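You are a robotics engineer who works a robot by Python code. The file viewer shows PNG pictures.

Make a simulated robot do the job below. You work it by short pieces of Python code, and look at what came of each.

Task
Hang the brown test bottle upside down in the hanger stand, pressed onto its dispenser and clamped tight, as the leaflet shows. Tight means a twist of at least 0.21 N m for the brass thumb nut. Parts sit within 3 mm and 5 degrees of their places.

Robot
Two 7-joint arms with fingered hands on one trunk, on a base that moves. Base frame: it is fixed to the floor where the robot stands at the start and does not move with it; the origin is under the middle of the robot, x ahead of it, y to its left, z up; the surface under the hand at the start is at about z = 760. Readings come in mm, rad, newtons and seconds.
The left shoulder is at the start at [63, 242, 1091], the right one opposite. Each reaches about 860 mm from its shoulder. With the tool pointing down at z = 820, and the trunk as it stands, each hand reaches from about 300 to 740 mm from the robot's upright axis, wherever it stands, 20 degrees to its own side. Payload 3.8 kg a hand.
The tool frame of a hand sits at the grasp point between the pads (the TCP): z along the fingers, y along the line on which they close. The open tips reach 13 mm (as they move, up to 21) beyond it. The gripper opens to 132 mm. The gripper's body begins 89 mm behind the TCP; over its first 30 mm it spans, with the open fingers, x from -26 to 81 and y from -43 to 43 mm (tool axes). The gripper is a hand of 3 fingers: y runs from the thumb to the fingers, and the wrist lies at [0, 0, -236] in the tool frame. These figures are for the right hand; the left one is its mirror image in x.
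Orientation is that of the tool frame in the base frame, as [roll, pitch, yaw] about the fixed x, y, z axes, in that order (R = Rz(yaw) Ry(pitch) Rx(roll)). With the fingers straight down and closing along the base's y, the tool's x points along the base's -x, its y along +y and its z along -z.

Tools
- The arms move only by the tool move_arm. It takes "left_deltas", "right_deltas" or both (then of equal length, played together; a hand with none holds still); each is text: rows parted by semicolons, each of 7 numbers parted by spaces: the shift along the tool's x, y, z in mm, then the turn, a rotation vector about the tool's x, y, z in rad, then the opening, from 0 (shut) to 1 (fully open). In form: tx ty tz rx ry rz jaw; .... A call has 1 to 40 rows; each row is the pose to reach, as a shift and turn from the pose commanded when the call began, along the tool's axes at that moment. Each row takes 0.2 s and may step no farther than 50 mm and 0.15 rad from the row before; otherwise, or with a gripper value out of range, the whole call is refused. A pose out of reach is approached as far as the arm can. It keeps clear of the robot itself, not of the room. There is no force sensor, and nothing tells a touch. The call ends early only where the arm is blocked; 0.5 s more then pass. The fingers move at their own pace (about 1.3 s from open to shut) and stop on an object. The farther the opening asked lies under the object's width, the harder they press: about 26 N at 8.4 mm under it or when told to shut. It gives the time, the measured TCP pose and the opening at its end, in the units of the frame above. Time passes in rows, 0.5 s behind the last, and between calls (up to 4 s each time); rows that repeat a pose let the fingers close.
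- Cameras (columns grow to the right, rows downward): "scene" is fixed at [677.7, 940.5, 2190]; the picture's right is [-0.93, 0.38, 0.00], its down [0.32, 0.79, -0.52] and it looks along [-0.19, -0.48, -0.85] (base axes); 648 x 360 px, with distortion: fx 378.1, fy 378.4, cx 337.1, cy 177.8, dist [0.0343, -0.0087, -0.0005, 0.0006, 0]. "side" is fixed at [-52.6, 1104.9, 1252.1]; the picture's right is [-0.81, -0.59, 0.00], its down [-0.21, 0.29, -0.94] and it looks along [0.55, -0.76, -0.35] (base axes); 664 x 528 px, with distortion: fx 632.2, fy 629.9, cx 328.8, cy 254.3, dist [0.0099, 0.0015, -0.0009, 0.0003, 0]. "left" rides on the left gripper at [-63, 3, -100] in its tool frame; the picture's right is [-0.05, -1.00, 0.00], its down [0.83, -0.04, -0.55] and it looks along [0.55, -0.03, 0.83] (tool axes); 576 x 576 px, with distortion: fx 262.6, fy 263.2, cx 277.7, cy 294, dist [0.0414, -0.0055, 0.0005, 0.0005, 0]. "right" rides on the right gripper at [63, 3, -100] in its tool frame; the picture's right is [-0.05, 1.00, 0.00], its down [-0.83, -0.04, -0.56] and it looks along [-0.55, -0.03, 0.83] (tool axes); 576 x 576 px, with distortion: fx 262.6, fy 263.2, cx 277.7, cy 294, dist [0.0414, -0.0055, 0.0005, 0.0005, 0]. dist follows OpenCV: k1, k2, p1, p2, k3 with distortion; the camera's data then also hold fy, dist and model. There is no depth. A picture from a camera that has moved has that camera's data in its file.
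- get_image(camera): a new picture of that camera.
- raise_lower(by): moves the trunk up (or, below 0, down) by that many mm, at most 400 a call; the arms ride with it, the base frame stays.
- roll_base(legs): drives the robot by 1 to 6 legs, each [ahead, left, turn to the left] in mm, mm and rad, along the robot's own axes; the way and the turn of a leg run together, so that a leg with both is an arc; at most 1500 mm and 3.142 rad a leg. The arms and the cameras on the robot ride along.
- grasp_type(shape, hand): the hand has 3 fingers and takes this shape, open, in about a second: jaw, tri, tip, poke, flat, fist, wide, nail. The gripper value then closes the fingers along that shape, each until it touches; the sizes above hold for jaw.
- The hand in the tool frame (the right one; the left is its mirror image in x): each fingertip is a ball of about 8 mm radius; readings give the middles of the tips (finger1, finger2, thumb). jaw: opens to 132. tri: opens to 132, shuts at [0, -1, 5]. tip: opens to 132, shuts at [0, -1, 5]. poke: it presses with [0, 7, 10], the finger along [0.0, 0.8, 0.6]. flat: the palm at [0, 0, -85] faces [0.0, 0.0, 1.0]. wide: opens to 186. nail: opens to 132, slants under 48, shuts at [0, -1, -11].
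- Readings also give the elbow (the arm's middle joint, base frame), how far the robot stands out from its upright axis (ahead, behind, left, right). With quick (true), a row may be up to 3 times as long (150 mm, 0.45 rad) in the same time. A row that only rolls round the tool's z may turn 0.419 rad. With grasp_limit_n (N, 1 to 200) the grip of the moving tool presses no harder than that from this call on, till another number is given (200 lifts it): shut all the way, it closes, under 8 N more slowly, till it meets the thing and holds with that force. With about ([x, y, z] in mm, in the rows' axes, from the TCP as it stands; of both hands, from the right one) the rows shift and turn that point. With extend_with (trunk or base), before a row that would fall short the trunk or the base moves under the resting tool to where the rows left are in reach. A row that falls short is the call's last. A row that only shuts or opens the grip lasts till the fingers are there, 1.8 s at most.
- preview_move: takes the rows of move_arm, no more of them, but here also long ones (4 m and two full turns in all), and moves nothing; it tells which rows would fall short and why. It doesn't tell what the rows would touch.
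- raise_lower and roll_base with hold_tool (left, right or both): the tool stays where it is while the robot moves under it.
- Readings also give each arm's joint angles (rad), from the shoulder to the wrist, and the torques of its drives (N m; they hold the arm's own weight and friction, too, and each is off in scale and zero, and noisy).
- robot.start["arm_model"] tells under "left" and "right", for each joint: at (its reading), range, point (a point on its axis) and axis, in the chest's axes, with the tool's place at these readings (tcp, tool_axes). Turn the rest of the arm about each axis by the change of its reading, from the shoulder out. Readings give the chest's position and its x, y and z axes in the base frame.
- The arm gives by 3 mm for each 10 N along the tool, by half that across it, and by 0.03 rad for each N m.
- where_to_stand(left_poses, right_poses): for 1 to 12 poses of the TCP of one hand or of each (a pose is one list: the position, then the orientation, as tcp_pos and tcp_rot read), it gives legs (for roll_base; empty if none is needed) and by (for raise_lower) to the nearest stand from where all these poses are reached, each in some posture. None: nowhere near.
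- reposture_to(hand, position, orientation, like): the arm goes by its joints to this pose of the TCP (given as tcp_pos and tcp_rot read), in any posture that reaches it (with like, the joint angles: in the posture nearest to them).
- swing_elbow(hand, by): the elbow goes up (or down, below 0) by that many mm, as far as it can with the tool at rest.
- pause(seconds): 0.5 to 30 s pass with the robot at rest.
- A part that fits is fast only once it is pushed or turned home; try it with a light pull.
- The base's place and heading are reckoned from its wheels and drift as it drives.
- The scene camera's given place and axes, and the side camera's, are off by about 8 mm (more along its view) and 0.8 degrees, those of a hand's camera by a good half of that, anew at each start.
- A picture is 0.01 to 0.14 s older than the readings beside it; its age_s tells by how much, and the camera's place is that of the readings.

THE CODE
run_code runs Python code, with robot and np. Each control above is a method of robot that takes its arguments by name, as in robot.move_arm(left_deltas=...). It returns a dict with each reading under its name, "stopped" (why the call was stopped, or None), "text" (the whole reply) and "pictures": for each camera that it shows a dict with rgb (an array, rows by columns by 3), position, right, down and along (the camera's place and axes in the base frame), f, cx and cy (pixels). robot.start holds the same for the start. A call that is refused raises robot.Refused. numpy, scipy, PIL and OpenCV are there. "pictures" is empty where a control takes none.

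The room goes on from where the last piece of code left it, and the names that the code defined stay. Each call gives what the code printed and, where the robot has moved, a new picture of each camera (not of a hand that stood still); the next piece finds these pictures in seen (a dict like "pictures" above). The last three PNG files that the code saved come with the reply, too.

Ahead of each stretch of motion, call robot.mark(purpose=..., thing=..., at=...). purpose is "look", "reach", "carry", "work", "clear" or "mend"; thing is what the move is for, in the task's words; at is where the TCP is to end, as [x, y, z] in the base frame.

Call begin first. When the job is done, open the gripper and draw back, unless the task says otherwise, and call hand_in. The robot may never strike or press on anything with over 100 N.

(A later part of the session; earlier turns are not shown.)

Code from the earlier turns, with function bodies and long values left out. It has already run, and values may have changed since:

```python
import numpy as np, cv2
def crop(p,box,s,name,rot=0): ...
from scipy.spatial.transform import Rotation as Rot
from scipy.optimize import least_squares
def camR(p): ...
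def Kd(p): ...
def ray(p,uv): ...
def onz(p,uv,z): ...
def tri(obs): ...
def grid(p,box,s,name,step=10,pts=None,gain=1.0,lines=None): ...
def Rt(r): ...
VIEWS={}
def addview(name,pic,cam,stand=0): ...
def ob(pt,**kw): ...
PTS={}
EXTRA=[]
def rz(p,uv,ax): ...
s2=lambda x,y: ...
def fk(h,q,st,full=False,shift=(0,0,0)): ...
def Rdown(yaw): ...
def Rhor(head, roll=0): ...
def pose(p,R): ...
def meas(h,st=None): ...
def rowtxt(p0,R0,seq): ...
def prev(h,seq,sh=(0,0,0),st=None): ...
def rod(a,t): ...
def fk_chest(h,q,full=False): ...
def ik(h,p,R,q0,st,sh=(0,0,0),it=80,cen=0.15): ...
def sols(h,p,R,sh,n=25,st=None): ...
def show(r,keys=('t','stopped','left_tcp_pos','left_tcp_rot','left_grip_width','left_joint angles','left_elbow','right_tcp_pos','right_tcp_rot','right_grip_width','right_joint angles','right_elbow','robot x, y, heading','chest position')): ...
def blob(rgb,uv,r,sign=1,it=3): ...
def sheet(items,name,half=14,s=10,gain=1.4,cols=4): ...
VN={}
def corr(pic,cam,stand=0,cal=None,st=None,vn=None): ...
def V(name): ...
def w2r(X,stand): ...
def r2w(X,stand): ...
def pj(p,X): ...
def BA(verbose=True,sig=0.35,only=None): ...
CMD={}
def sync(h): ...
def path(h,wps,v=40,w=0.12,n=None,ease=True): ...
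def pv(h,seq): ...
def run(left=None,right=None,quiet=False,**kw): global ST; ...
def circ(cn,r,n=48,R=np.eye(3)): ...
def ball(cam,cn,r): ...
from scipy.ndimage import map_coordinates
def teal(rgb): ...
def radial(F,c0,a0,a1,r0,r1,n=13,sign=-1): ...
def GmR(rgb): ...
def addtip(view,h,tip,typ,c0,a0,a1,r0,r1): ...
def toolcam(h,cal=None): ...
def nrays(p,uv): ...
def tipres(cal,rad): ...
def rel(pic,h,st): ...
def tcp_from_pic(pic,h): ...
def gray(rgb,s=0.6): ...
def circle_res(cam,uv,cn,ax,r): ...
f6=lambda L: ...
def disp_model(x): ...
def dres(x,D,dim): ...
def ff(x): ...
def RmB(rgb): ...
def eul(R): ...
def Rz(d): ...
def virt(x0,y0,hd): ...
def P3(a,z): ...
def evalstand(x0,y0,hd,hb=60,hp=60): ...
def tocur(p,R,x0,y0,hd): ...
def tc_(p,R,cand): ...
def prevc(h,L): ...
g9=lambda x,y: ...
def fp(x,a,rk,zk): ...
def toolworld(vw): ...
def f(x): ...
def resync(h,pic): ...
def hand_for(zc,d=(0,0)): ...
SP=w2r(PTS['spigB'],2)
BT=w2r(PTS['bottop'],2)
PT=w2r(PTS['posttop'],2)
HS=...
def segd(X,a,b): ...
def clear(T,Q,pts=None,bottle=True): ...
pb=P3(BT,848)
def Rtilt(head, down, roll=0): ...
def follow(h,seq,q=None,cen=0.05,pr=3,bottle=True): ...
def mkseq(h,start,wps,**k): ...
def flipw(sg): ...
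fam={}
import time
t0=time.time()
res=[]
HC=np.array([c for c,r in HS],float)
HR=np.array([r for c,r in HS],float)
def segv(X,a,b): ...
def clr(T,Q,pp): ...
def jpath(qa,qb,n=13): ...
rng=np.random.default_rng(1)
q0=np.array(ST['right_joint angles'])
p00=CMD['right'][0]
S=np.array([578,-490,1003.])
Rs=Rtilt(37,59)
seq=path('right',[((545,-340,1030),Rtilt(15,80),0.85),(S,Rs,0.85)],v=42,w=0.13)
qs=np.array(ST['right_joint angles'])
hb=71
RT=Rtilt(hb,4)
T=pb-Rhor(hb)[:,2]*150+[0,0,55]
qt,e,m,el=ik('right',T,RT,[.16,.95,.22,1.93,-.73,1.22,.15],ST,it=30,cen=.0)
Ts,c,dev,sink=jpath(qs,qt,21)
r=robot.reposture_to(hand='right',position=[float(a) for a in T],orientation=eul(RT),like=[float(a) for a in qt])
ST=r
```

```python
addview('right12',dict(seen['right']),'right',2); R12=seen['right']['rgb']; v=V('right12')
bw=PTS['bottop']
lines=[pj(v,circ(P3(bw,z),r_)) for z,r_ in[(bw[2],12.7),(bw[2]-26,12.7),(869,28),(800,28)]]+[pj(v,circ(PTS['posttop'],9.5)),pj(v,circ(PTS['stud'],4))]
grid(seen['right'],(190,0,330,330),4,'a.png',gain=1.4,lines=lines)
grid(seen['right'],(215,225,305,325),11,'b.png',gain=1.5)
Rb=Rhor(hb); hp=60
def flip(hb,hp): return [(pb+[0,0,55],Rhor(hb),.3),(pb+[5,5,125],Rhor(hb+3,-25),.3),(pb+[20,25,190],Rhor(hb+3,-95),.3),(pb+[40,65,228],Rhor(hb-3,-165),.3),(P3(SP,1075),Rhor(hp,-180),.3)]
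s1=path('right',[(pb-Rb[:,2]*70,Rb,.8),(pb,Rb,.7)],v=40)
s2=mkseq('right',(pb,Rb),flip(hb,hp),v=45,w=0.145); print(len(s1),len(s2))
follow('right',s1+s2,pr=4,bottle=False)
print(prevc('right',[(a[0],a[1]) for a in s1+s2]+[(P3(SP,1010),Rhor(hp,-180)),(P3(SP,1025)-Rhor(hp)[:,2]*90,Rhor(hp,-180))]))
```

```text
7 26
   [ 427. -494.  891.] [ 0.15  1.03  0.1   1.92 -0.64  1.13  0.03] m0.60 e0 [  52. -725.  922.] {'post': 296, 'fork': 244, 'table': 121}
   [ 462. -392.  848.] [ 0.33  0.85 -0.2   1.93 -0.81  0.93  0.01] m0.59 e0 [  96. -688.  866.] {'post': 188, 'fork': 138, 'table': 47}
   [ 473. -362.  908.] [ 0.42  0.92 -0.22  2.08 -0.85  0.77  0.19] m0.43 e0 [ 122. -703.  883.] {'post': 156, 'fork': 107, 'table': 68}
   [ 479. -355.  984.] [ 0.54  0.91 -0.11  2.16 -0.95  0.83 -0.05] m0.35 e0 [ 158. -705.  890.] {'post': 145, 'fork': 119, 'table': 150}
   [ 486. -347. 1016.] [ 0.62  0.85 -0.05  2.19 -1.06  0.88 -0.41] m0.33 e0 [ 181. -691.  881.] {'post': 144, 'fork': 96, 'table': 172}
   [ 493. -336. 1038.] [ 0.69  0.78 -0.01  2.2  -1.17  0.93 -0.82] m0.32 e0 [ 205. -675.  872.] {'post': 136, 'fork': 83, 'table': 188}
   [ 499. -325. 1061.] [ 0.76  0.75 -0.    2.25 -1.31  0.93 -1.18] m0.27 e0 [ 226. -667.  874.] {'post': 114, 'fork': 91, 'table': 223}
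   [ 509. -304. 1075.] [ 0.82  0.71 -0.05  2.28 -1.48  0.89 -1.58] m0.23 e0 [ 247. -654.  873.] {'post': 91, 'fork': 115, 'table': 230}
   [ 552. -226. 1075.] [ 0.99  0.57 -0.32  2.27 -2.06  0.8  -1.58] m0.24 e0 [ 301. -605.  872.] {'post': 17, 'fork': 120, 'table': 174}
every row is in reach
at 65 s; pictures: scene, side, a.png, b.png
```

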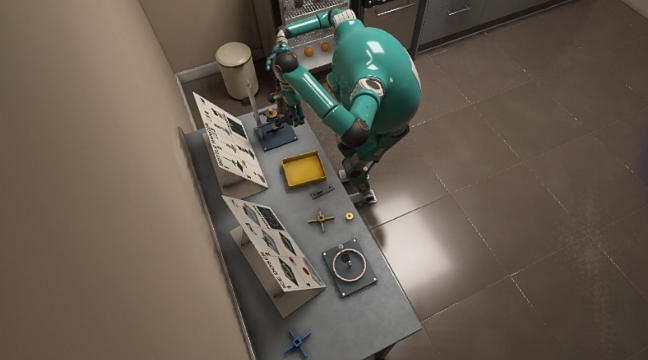

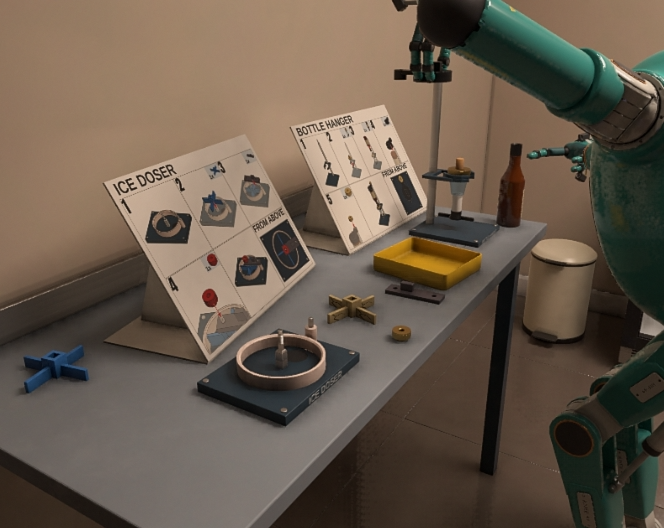

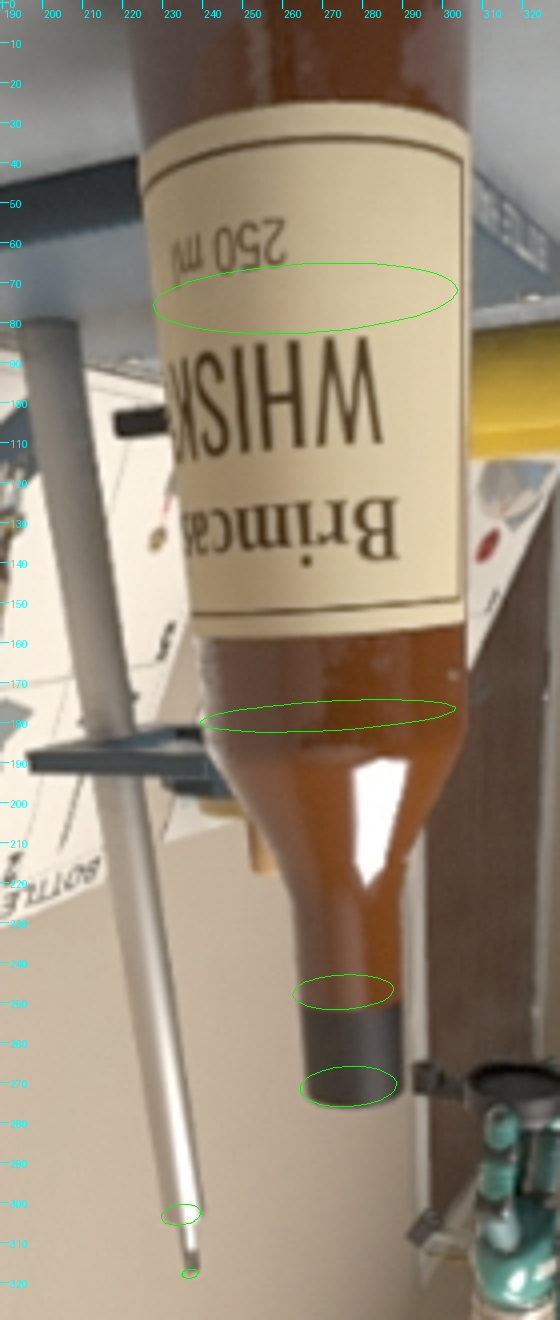

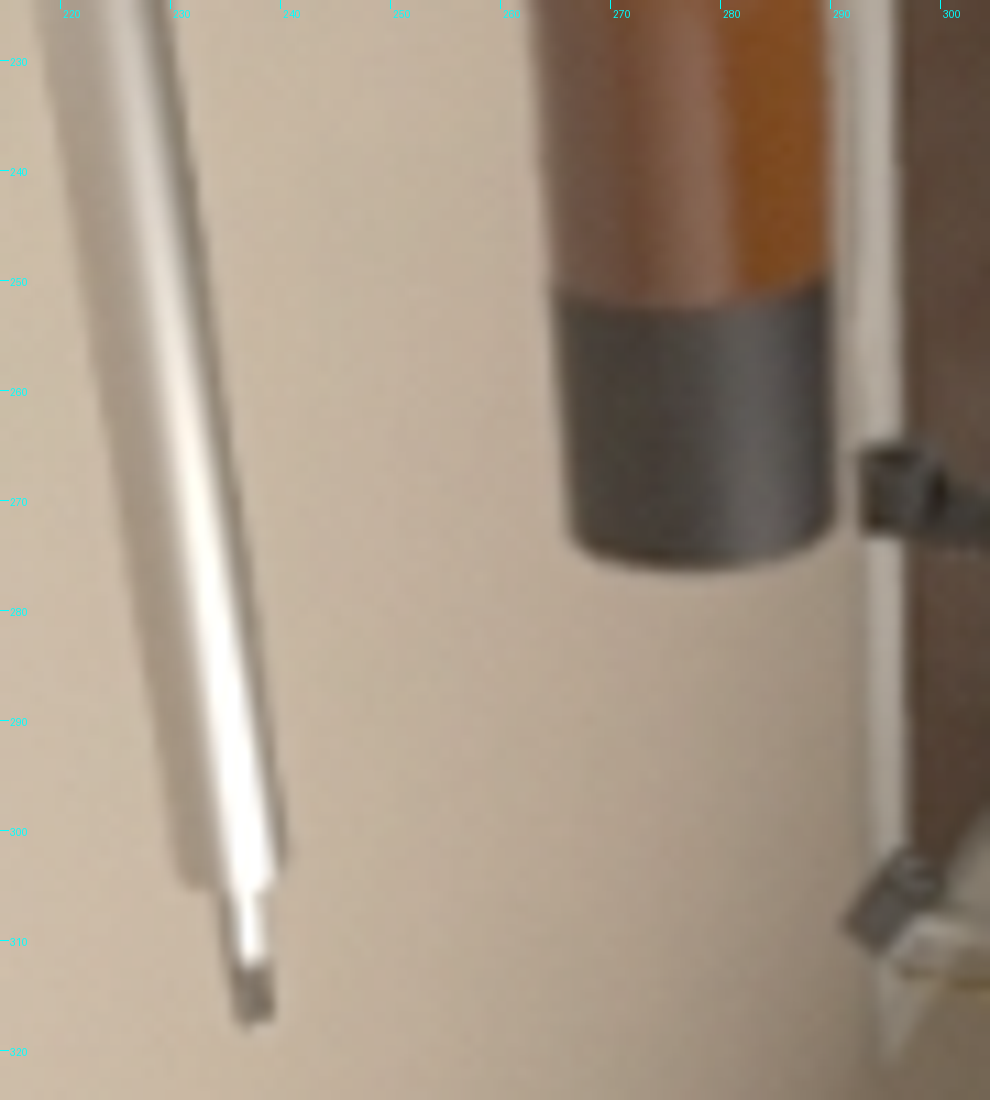

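```python
ob('bottop',right12=(278.2,271.0)); ob('posttop',right12=(235.4,302.7)); ob('stud',right12=(237.7,316.8))
BA(only=['spigB','posttop','bottop','stud'])
tc=toolcam('right'); tl=toolcam('left')
SP=w2r(PTS['spigB'],2); BT=w2r(PTS['bottop'],2); PT=w2r(PTS['posttop'],2); print(SP,BT,PT)
pw,Rw=toolworld('right12'); print('hand (map->robot)',w2r(pw,2),'cmd',CMD['right'][0],'meas',meas('right')[0])
off=w2r(pw,2)-CMD['right'][0]
pb=P3(BT,850)-Rb@np.array([0,-0.3,2.0])-off*.5
s1=path('right',[(pb-Rb[:,2]*70,Rb,.8),(pb,Rb,.68)],v=36)
s1+=[(pb,Rb,.55),(pb,Rb,.45),(pb,Rb,.34),(pb,Rb,.34)]
r=run(right=s1)
```

```text
scene [-1.81 -0.9  -7.54] [ 0.65 -0.41 -0.61] sd [3.87 3.86 3.06] [0.13 0.14 0.14]
side [0.89 4.64 0.28] [-0.11  0.09  0.16] sd [2.36 1.94 2.31] [0.1  0.11 0.1 ]
left [ 0.11  5.98 -1.48] [ 0.19 -0.29  0.28] sd [0.44 0.43 0.49] [0.13 0.1  0.1 ]
right [ 3.29 -3.34 -2.48] [ 0.04 -0.24 -0.31] sd [0.3  0.3  0.46] [0.1  0.09 0.09]
stand 1 [-0.56 -4.29] 0.008878970773912124
stand 2 [-10.58  -3.06] 0.23475873249609114
 vn right0 [ 0.12 -0.16  0.38] [ 0.1   0.04 -0.02]
 vn left0 [0.11 0.09 0.01] [-0.02 -0.02  0.08]
 vn right1 [-0.04  0.05 -0.05] [ 0.02 -0.01 -0.04]
 vn left1 [-0.23 -0.1   0.12] [ 0.02 -0.06 -0.09]
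 vn right2 [-0.15  0.25  0.25] [-0.04  0.06 -0.13]
 vn right5 [-0.33  0.2   0.11] [-0.09 -0.13  0.15]
 vn right6 [-0.06 -0.13 -0.56] [ 0.04 -0.02 -0.02]
 vn right7 [ 0.22  0.51 -0.37] [-0.07  0.03  0.04]
 vn left2 [0.5  0.07 0.21] [-0.02  0.05  0.02]
 vn right8 [ 0.34 -0.67 -0.04] [ 0.1  -0.03 -0.03]
 vn left5 [-0.01 -0.52  0.32] [0.13 0.05 0.01]
 vn right9 [-0.13 -0.05 -0.21] [ 0.03 -0.03  0.01]
 vn right10 [ 0.01  0.15 -0.  ] [-0.02  0.01 -0.02]
 vn left6 [ 0.02  0.14 -0.21] [-0.02 -0.01 -0.01]
 vn right12 [-0.38  0.13 -0.04] [-0.07 -0.06 -0.02]
bottop [ 462.05 -362.35  959.41] sd [1.39 1.49 0.81] right0:0.3 side0:0.5 scene0:0.2 right8:0.1 right12:0.2
posttop [ 606.27 -222.87 1104.94] sd [1.45 1.31 0.64] right8:0.1 side0:0.2 scene0:0.4 right12:0.1
spigB [ 541.71 -227.22  939.11] sd [1.37 1.25 0.78] right10:0.0 left6:0.1 side0:0.2
stud [ 606.27 -222.85 1138.7 ] sd [1.45 1.32 1.05] side0:0.8 scene0:1.2 right12:0.3
[ 552.22 -226.04  939.11] [ 472.01 -360.84  959.41] [ 616.8  -221.95 1104.94]
hand (map->robot) [ 421.83 -501.77  902.75] cmd [ 423.72 -503.37  903.  ] meas [ 424.  -502.7  903. ]
right t 69.0 pos [ 470.8 -360.6  849.4] err [-1.22  2.83 -0.73] rot err(deg,base) [-0.01 -0.01  0.05] grip 51.4 
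  q [0.379, 0.82, -0.265, 1.96, -0.871, 0.848, 0.059] tau [4.6, 6.11, 4.95, 5.09, 0.81, 0.17, -0.1] elbow [109.5, -679.8, 858.2] tips [[12.4, 33.1, 4.9], [-12.5, 32.6, 6.1], [0.3, -34.7, 3.8]] chest [124.9, -211.7, 1101.0]
at 69 s; pictures: scene, right, side
```

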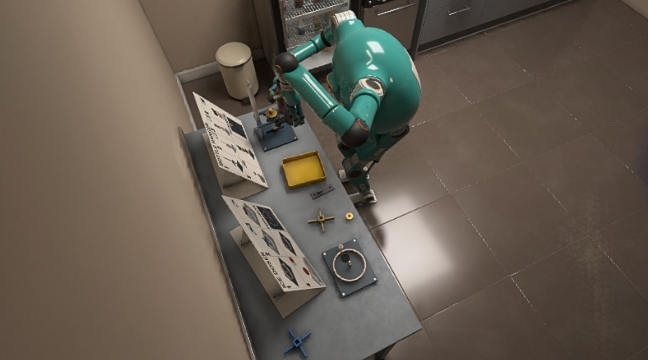

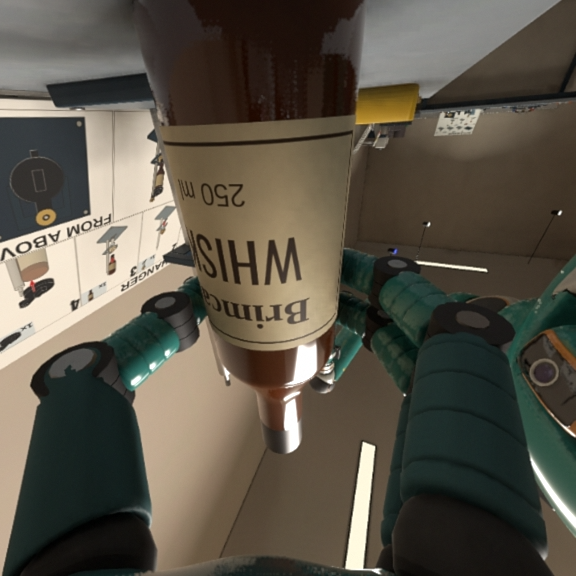

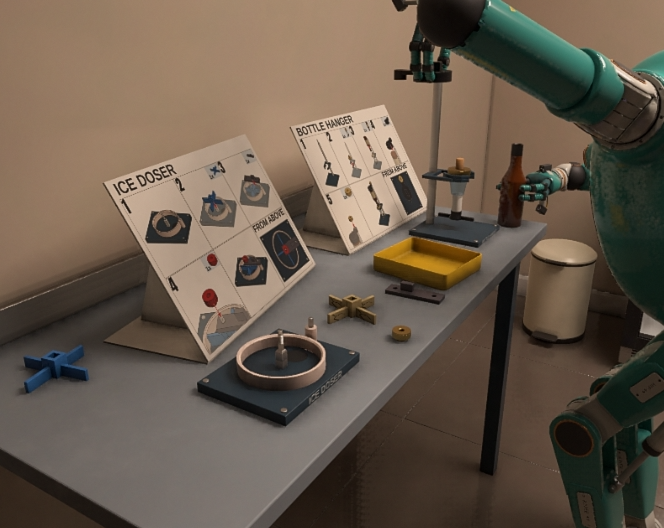

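```python
addview('right13',dict(seen['right']),'right',2)
robot.mark(purpose='carry',thing='brown test bottle',at=[float(a) for a in P3(SP,1027)])
r=run(right=path('right',[(pb+[0,0,45],Rb,.34)],v=25))
g=robot.get_image(camera='right')['pictures']['right']
grid(VIEWS['right13']['pic'],(200,300,360,470),5,'a.png',gain=1.4)
grid(g,(200,300,360,470),5,'b.png',gain=1.4)
```

```text
right t 70.2 pos [ 471.4 -362.5  894.7] err [-0.62  0.93 -0.43] rot err(deg,base) [-0.1   0.03  0.1 ] grip 51.9 
  q [0.4, 0.885, -0.22, 2.061, -0.874, 0.799, 0.188] tau [6.34, 5.86, 6.23, 6.25, 1.38, -0.32, -0.12] elbow [117.9, -697.1, 873.9] tips [[12.4, 33.1, 4.9], [-12.5, 32.6, 6.1], [0.3, -34.7, 3.8]] chest [124.9, -211.8, 1101.2]
at 70 s; pictures: scene, right, side, a.png, b.png
```

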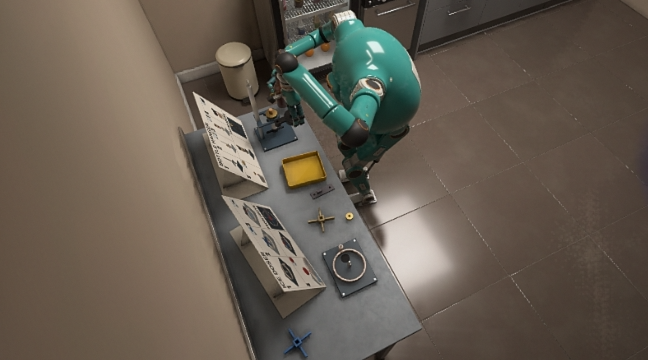

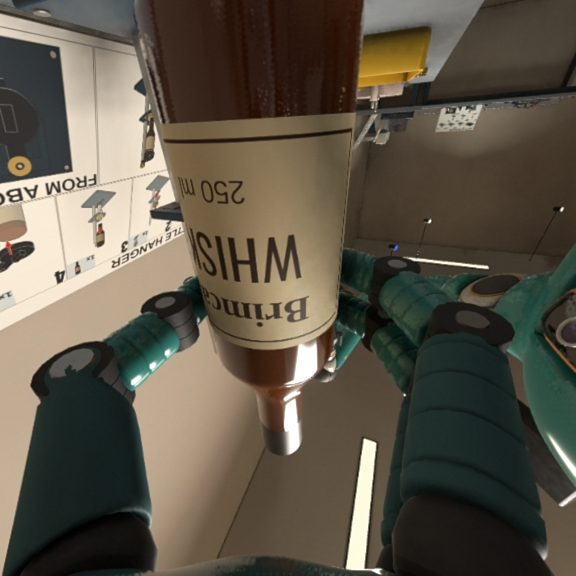

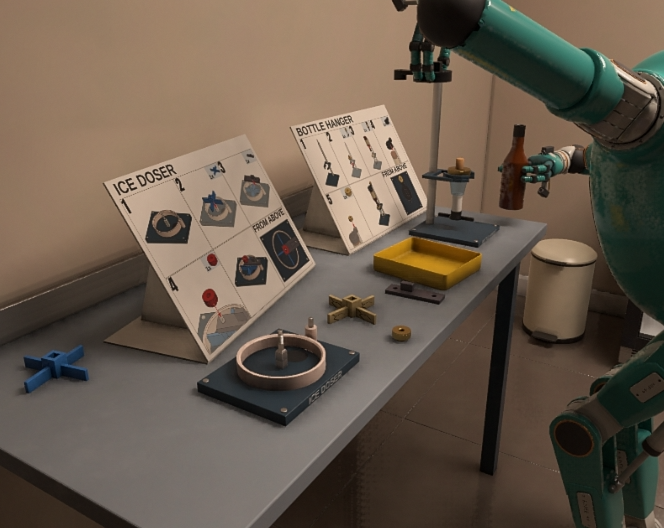

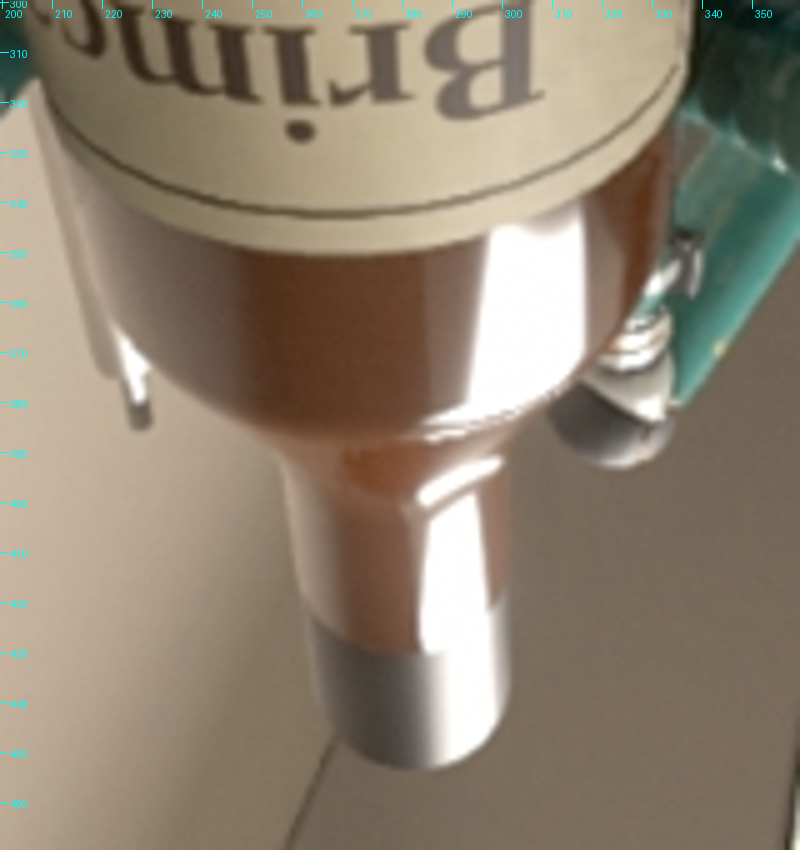

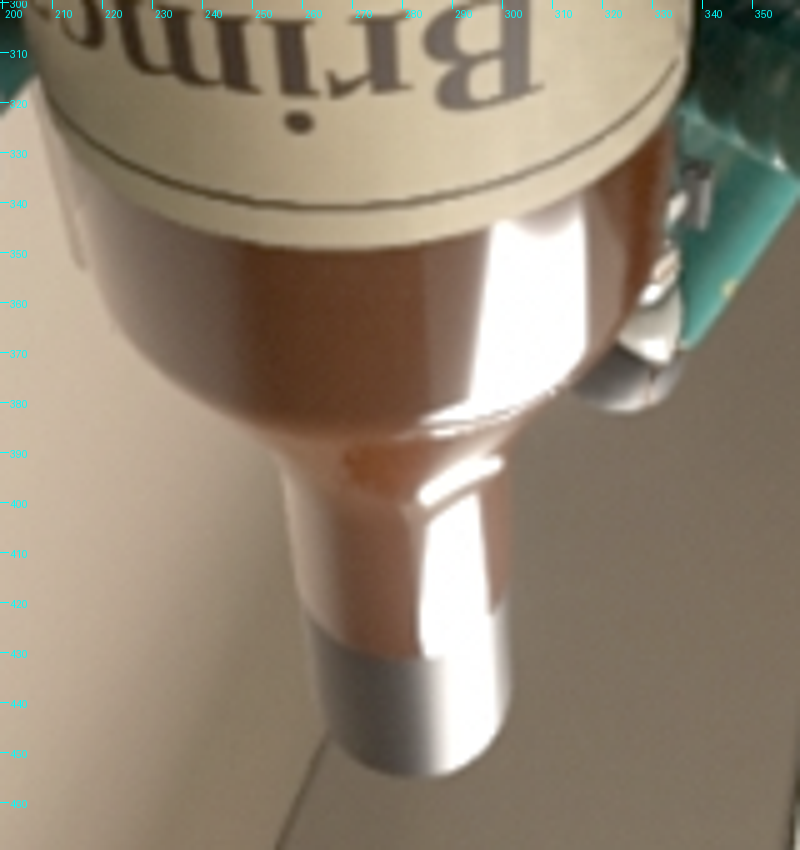

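```python
wps=[(pb+[4,4,120],Rhor(hb+3,-25),.34),(pb+[18,22,185],Rhor(hb+3,-95),.34),(pb+[40,65,225],Rhor(hb-3,-165),.34),(P3(SP,1070)-Rhor(hp)[:,2]*2,Rhor(hp,-180),.34)]
seq=path('right',wps,v=42,w=0.14); print(len(seq),pv('right',seq))
r=run(right=seq)
gl=robot.get_image(camera='left')['pictures']['left']; gs=robot.get_image(camera='side')['pictures']['side']; gr=robot.get_image(camera='right')['pictures']['right']
grid(gl,(450,90,576,220),8,'a.png',gain=1.7)
grid(gs,(425,55,505,185),9,'b.png',gain=1.7)
grid(gr,(220,370,350,520),8,'c.png',gain=1.5)
```

```text
25 every row is in reach
right t 75.8 pos [ 550.6 -226.5 1072.3] err [-0.62  1.27  2.3 ] rot err(deg,base) [ 0.2  -0.19 -0.15] grip 51.7 
  q [0.951, 0.518, -0.286, 2.281, -2.059, 0.84, -1.625] tau [10.31, 2.56, 5.58, 4.7, 0.2, -2.02, -0.1] elbow [294.5, -593.6, 860.5] tips [[12.4, 33.1, 4.9], [-12.5, 32.6, 6.1], [0.8, -33.6, 3.7]] chest [123.9, -211.9, 1100.3]
at 76 s; pictures: scene, right, side, a.png, b.png, c.png
```

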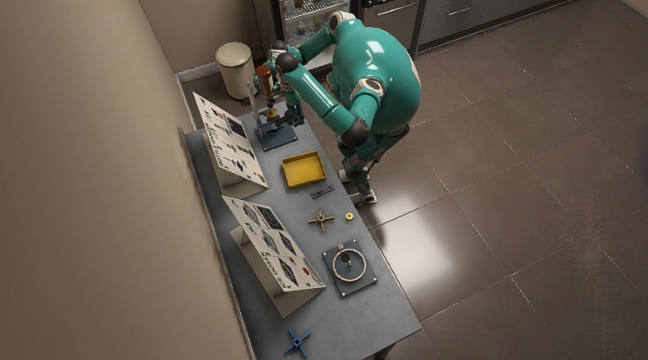

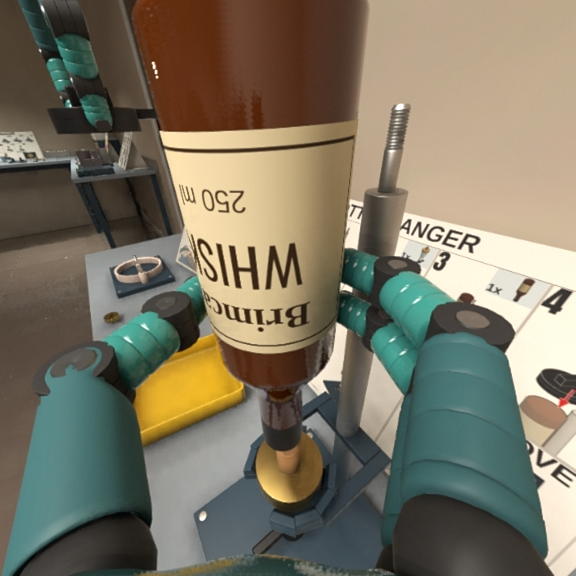

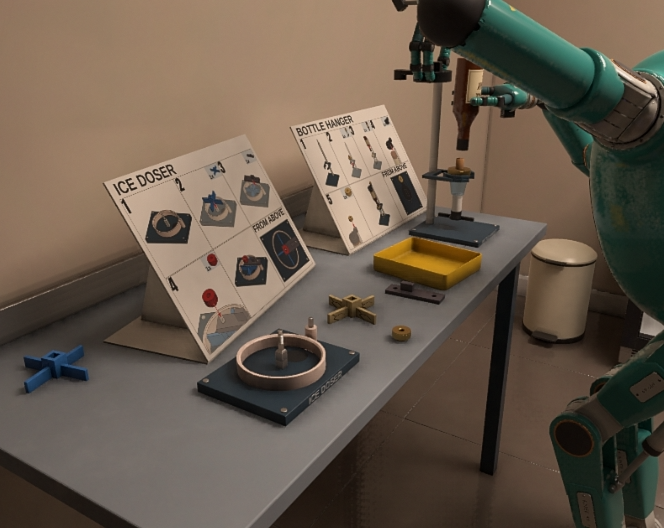

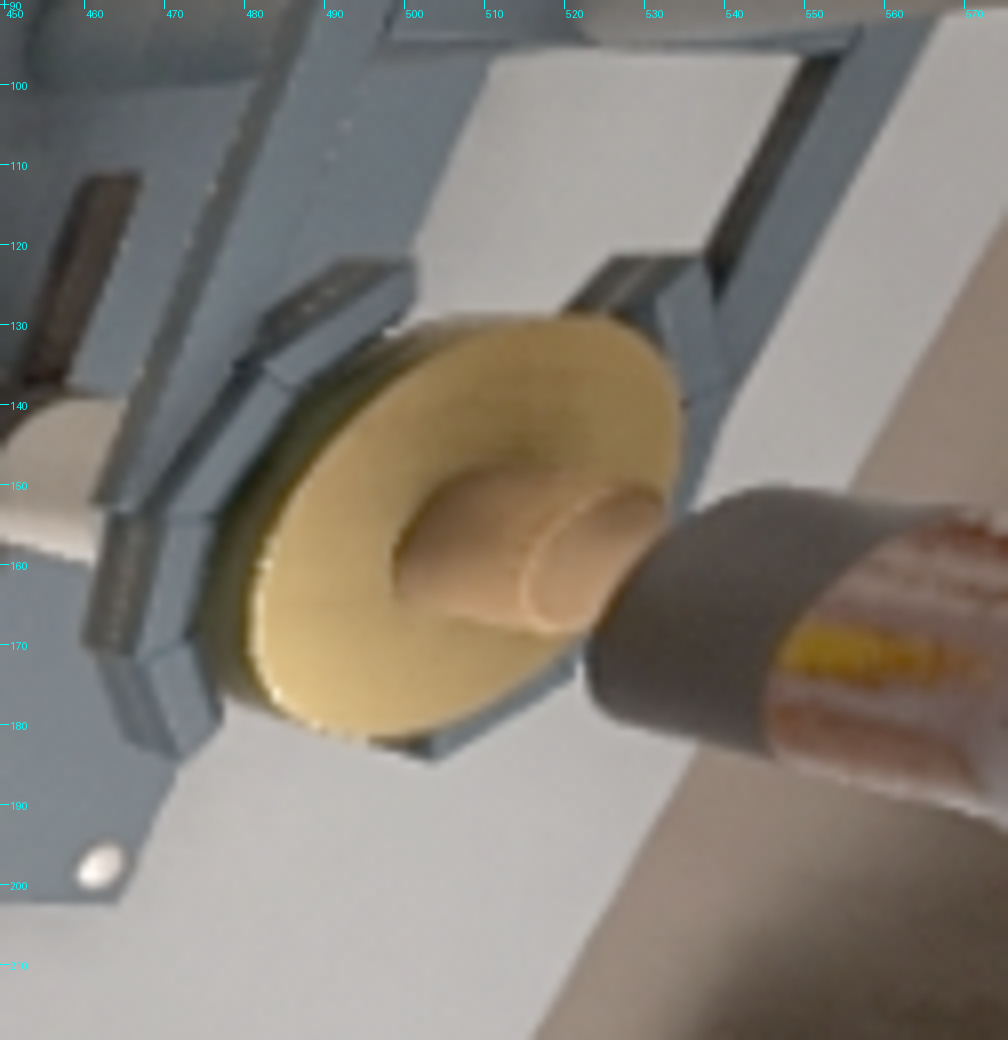

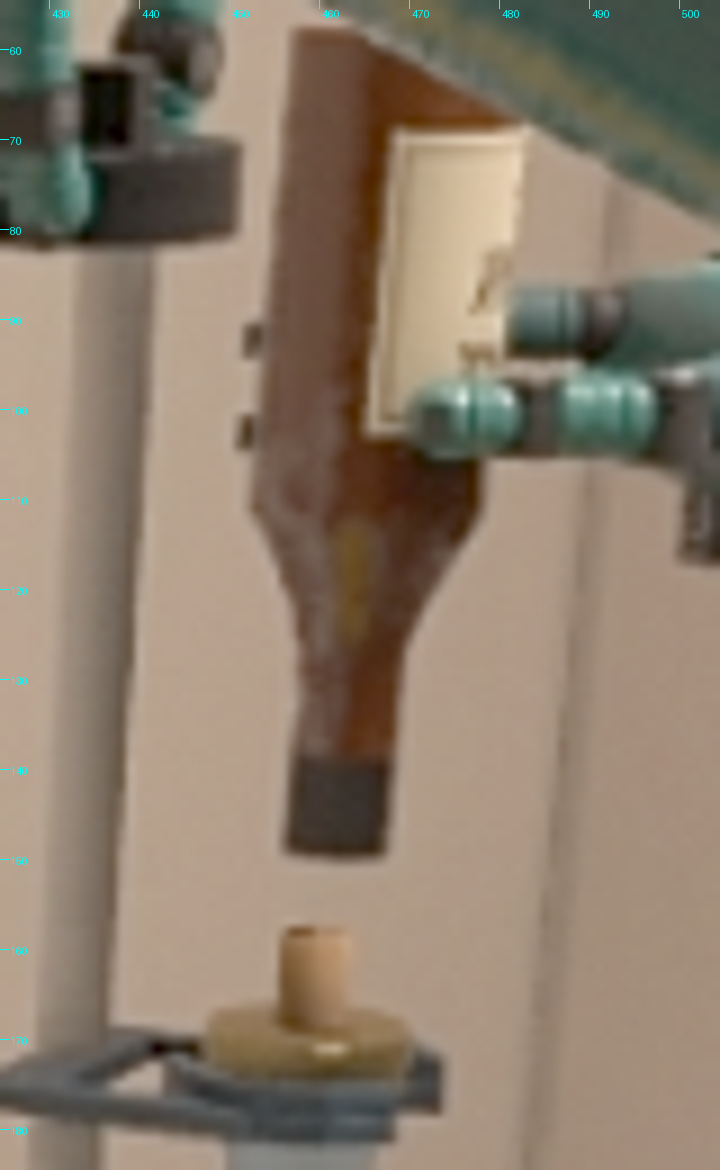

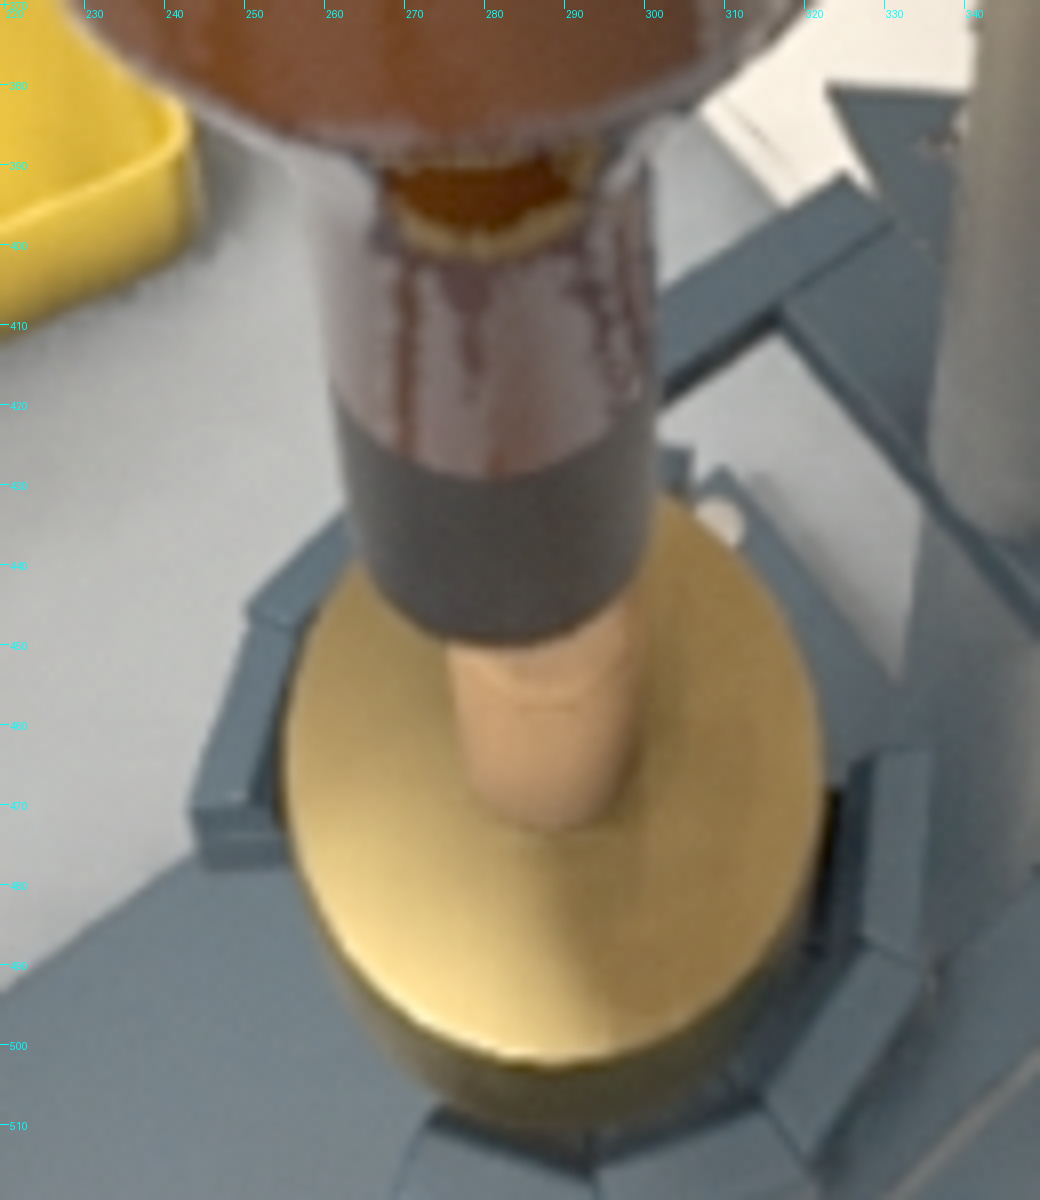

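```python
addview('right14',dict(gr),'right',2); addview('left7',dict(gl),'left',2); side14=dict(gs); R14=gr['rgb']; L7=gl['rgb']
grid(gr,(350,90,430,210),9,'a.png',gain=1.3,pts=pj(V('right14'),[PTS['posttop'],PTS['stud']]))
print(blob(R14,(202,516),7,1),pj(V('right14'),PTS['H2']),pj(V('right14'),PTS['spigB']),blob(R14,(113,316),3,-1),pj(V('right14'),PTS['nut']))
def edge_line(F,p0,p1,n,w,sign):
    p0=np.array(p0,float);p1=np.array(p1,float); t=(p1-p0)/np.linalg.norm(p1-p0); nn=np.array([t[1],-t[0]]); out=[]
    for a in np.linspace(0,1,n):
        c=p0+(p1-p0)*a; rr=np.arange(-w,w,.1); P_=c+np.outer(rr,nn)
        prof=np.mean([map_coordinates(F,[P_[:,1]+k*t[1],P_[:,0]+k*t[0]],order=3) for k in(-1,0,1)],axis=0)
        g=np.gradient(prof); g=np.abs(g) if sign==0 else sign*g; out.append(P_[g.argmax()])
    return np.array(out)
G=gray(R14); GS=gray(gs['rgb'],.4); GL=gray(L7)
bodyR=np.vstack([edge_line(G,(137,40),(150,100),5,5,0),edge_line(G,(366,30),(360,105),5,5,0)])
neckR=np.vstack([edge_line(G,(259,405),(262.5,430),4,2.5,0),edge_line(G,(301.8,405),(301.5,428),4,2.5,0)])
mouthR=radial(RmB(R14),(282,434),25,150,10,22,8,1)
neckL=np.vstack([edge_line(GL,(549,150.3),(562,152.7),4,2.5,0),edge_line(GL,(530,180),(572,191),5,2.5,0)])
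mouthL=radial(GL,(538,166),150,205,8,19,5,1)
bodyS=np.vstack([edge_line(GS,(456.8,62),(454.3,86),5,2,0),edge_line(GS,(452.8,106),(452.5,110),2,2,0),edge_line(GS,(478,107),(477.8,110),2,2,0)])
neckS=np.vstack([edge_line(GS,(457.3,134),(456,147),5,2,0),edge_line(GS,(468.5,134),(467.4,147),5,2,0)])
grid(gr,(120,0,380,470),2.6,'b.png',gain=1.3,pts=np.vstack([bodyR,neckR,mouthR]),step=20)
grid(gl,(490,130,576,200),10,'c.png',gain=1.7,pts=np.vstack([neckL,mouthL]))
```

```text
[202.32 516.23] [[203.16 514.35]] [[287.74 443.06]] [110.68 315.46] [[110.78 314.48]]
at 76 s; pictures: a.png, b.png, c.png
```

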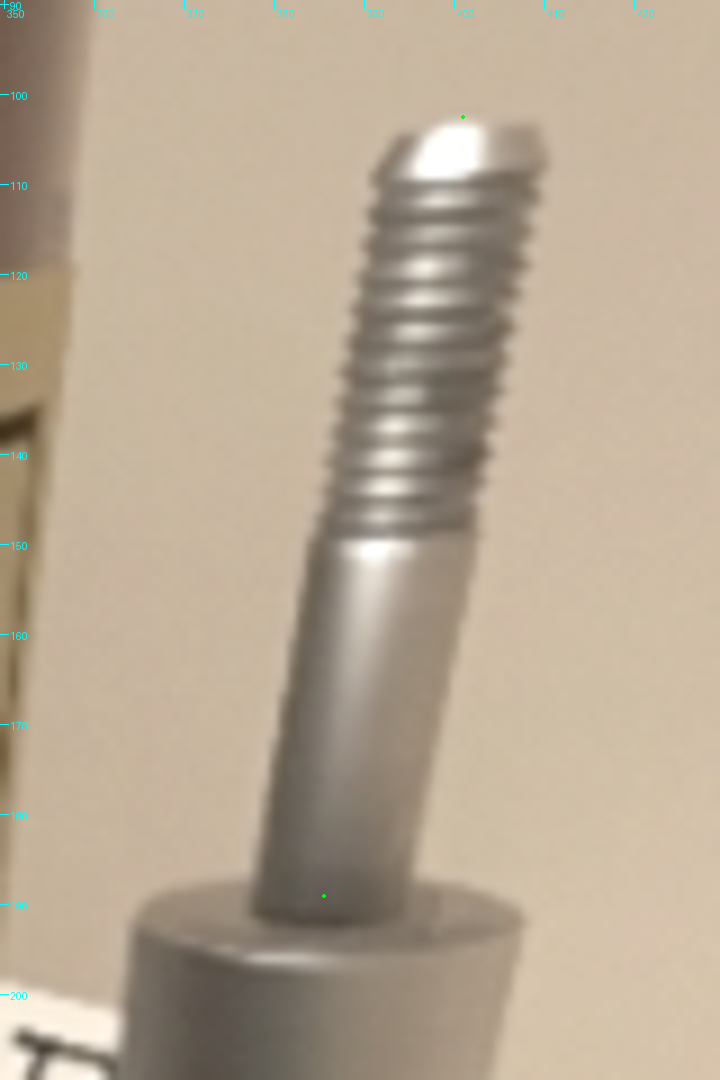

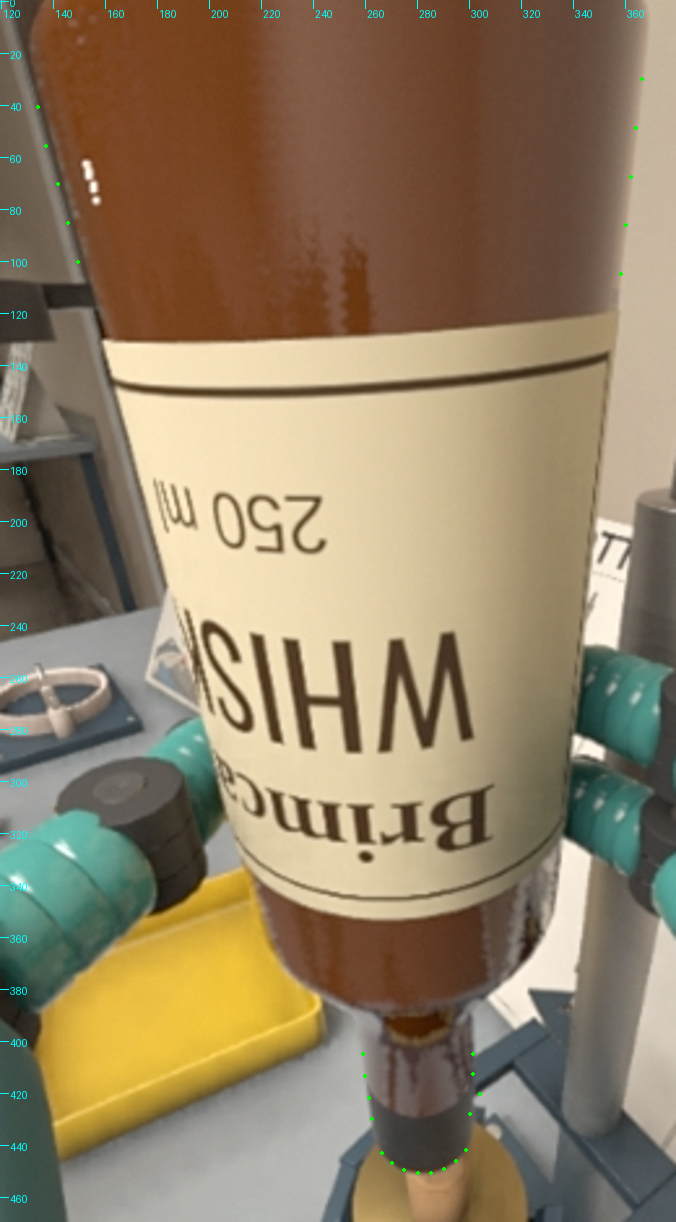

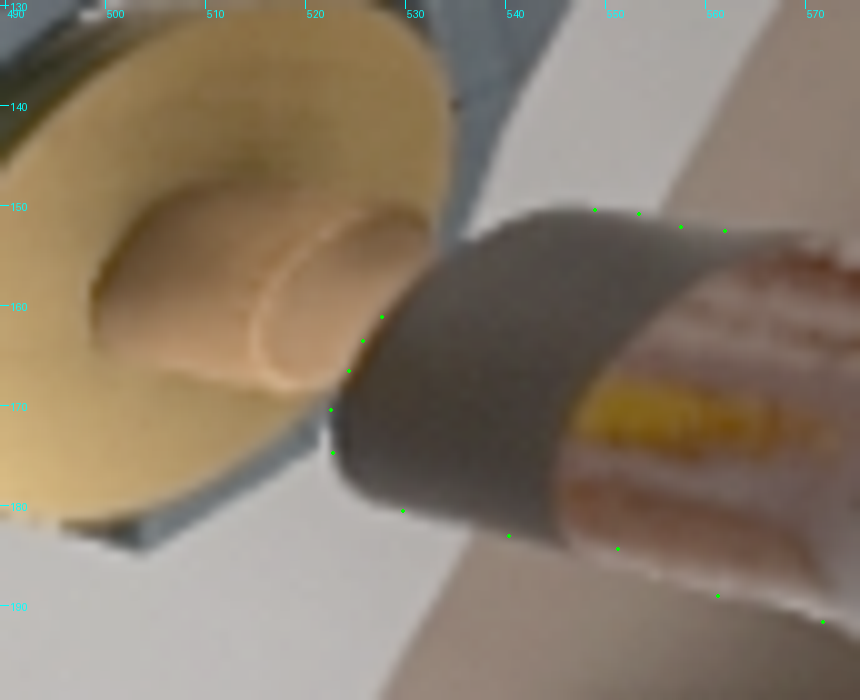

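```python
ob('posttop',right14=(386.1,191.9)); ob('stud',right14=(401.7,103.7)); ob('H2',right14=(202.3,516.2),left7=blob(L7,(386,195),4.5,1)+[.2,-.2]); ob('nut',right14=(110.7,315.5),left7=blob(L7,(113,212),3.5,-1))
ob('H1',left7=(462.0,197.8)); ob('H3',left7=blob(L7,(417,81),6,1)+[.3,-.7])
colR=np.vstack([radial(RmB(R14),(288.5,466),-35,20,27,42,4),radial(RmB(R14),(288.5,466),160,210,27,42,4),radial(G,(288.5,466),70,130,28,42,5)])
EXTRA.append(lambda p,cal,st:np.zeros(1))
BA(verbose=False); print(VN['right14'][:3],np.degrees(VN['right14'][3:]),VN['left7'][:3],PTS['posttop'],PTS['stud'],PTS['spigB'])
vr=V('right14'); vl=V('left7'); vs=V('side0')
sc2=least_squares(lambda x:circle_res(vr,colR,np.array([x[0],x[1],916.6]),np.array([0,0,1.]),x[2]),[542,-227,25.5],loss='soft_l1',f_scale=.2); print('collar in right view',sc2.x,sc2.fun)
labR=np.vstack([edge_line(G,(160.5,135),(186,226),6,4,0),edge_line(G,(356.5,128),(350,190),5,4,0)])
def cyl_res(cam,uv,M,a,r):
    d=nrays(cam,uv)@camR(cam); n=np.cross(d,a); n/=np.linalg.norm(n,axis=1)[:,None]; return np.abs(n@(M-cam['position']))-r
def f(x):
    M=x[:3]; a=np.array([x[3],x[4],1]); a/=np.linalg.norm(a)
    return np.r_[cyl_res(vr,labR,M,a,x[6])/.15,cyl_res(vr,neckR,M,a,x[5])/.3,circle_res(vr,mouthR,M,a,x[5]-.2)/.3,cyl_res(vl,neckL,M,a,x[5])/.4,circle_res(vl,mouthL,M,a,x[5]-.2)/.5,
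                 cyl_res(vs,bodyS,M,a,x[6]-.4)/.7,cyl_res(vs,neckS,M,a,x[5])/.7,(pj(vs,M)[0,1]-149.1)/.4,(x[6]-29)/.3]
sB=least_squares(f,[540,-226,961,0,0,12.9,29],loss='soft_l1'); print(sB.x[:3],np.degrees(sB.x[3:5]),sB.x[5:]); print(sB.fun); print(np.sqrt(np.diag(np.linalg.inv(sB.jac.T@sB.jac))))
print('mouth - spigot',sB.x[:3]-PTS['spigB'])
pw,Rw=toolworld('right14'); print('hand',pw,'mouth in tool',Rw.T@(sB.x[:3]-pw))
```

```text
[ 0.01 -0.48  0.04] [ 0.09 -0.   -0.04] [ 0.03  0.08 -0.05] [ 606.43 -222.98 1104.43] [ 606.42 -222.94 1138.9 ] [ 541.52 -227.13  938.99]
collar in right view [ 541.42 -227.24   25.77] [-0.07  0.07  0.05  0.01  0.1  -0.05 -0.01 -0.03 -0.08 -0.2   0.06  0.1  -0.01]
[ 538.26 -226.8   959.79] [-0.63 -1.  ] [13.1  28.98]
[ 0.03 -0.13 -0.34 -0.2   0.1   1.68  1.36  1.15 -0.09 -0.82 -1.63 -0.99  0.17 -0.08  0.3   0.35 -0.1   5.44 -2.87  0.61  0.02 -0.06 -0.07 -0.37  0.22  0.16
  1.09  0.28  0.55 -0.88 -0.6   0.13 -0.   -2.59  1.44  1.3  -0.05  0.26 -0.57 -0.04 -0.14 -0.55  0.38 -0.51  0.74 -0.16  0.1  -0.04 -1.73 -1.11 -0.85  0.52
  0.31 -0.22  0.21 -1.44 -1.01 -0.58 -0.14 -0.66 -0.05 -0.07]
[0.11 0.13 0.26 0.   0.   0.1  0.09]
mouth - spigot [-3.25  0.34 20.79]
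hand [ 537.93 -226.52 1070.47] mouth in tool [-110.68    0.28   -0.63]
at 76 s; pictures: none, as the robot has not moved
```

```python
def jac(h,st):
    T,Q,pt,ax=fk(h,st[h+'_joint angles'],st,True); return np.vstack([np.cross(ax,T-pt).T/1000,ax.T])
def wrench(h,st,st0):
    d=np.array(st[h+'_joint torques'])-np.array(st0[h+'_joint torques']); J=jac(h,st); w=1/np.array([.6,.6,.4,.5,.12,.12,.06])
    F=np.linalg.lstsq((J[:3].T*w[:,None]),d*w,rcond=None)[0]; return F
ST14=ST
a=np.array([sB.x[3],sB.x[4],1]); a/=np.linalg.norm(a); dR=Rot.from_rotvec(np.cross(a,[0,0,1])).as_matrix()
p0,R0=CMD['right']; mrel=sB.x[:3]-pw
Rb2=dR@R0
dxy=(PTS['spigB']-sB.x[:3])*[1,1,0]
def bh(zm): return p0+mrel-dR@mrel+dxy+[0,0,zm-sB.x[2]]
seq=[(p0*.5+bh(952)*.5,Rot.from_matrix([R0,Rb2]).mean().as_matrix(),.34)]+[(bh(z),Rb2,.34) for z in(951,946,942,939,936)]
r=run(right=seq); print(wrench('right',ST,ST14))
def pics():
    global gl,gs,gr
    gl=robot.get_image(camera='left')['pictures']['left']; gs=robot.get_image(camera='side')['pictures']['side']; gr=robot.get_image(camera='right')['pictures']['right']
def bview():
    pics(); grid(gl,(450,90,576,220),8,'a.png',gain=1.7); grid(gs,(425,55,505,225),7,'b.png',gain=1.7); grid(gr,(220,370,350,520),8,'c.png',gain=1.5)
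bview()
```

```text
right t 77.3 pos [ 554.4 -226.7 1045.8] err [-1.29 -0.53 -0.39] rot err(deg,base) [-0.05  0.24  0.08] grip 51.7 
  q [0.915, 0.513, -0.307, 2.251, -2.049, 0.829, -1.682] tau [10.03, 2.5, 5.85, 5.51, 0.29, -2.17, -0.12] elbow [282.4, -591.7, 854.2] tips [[12.4, 33.1, 4.9], [-12.5, 32.6, 6.1], [0.8, -33.6, 3.7]] chest [123.9, -211.8, 1100.1]
[-1.69 -1.57  0.68]
at 77 s; pictures: scene, right, side, a.png, b.png, c.png
```

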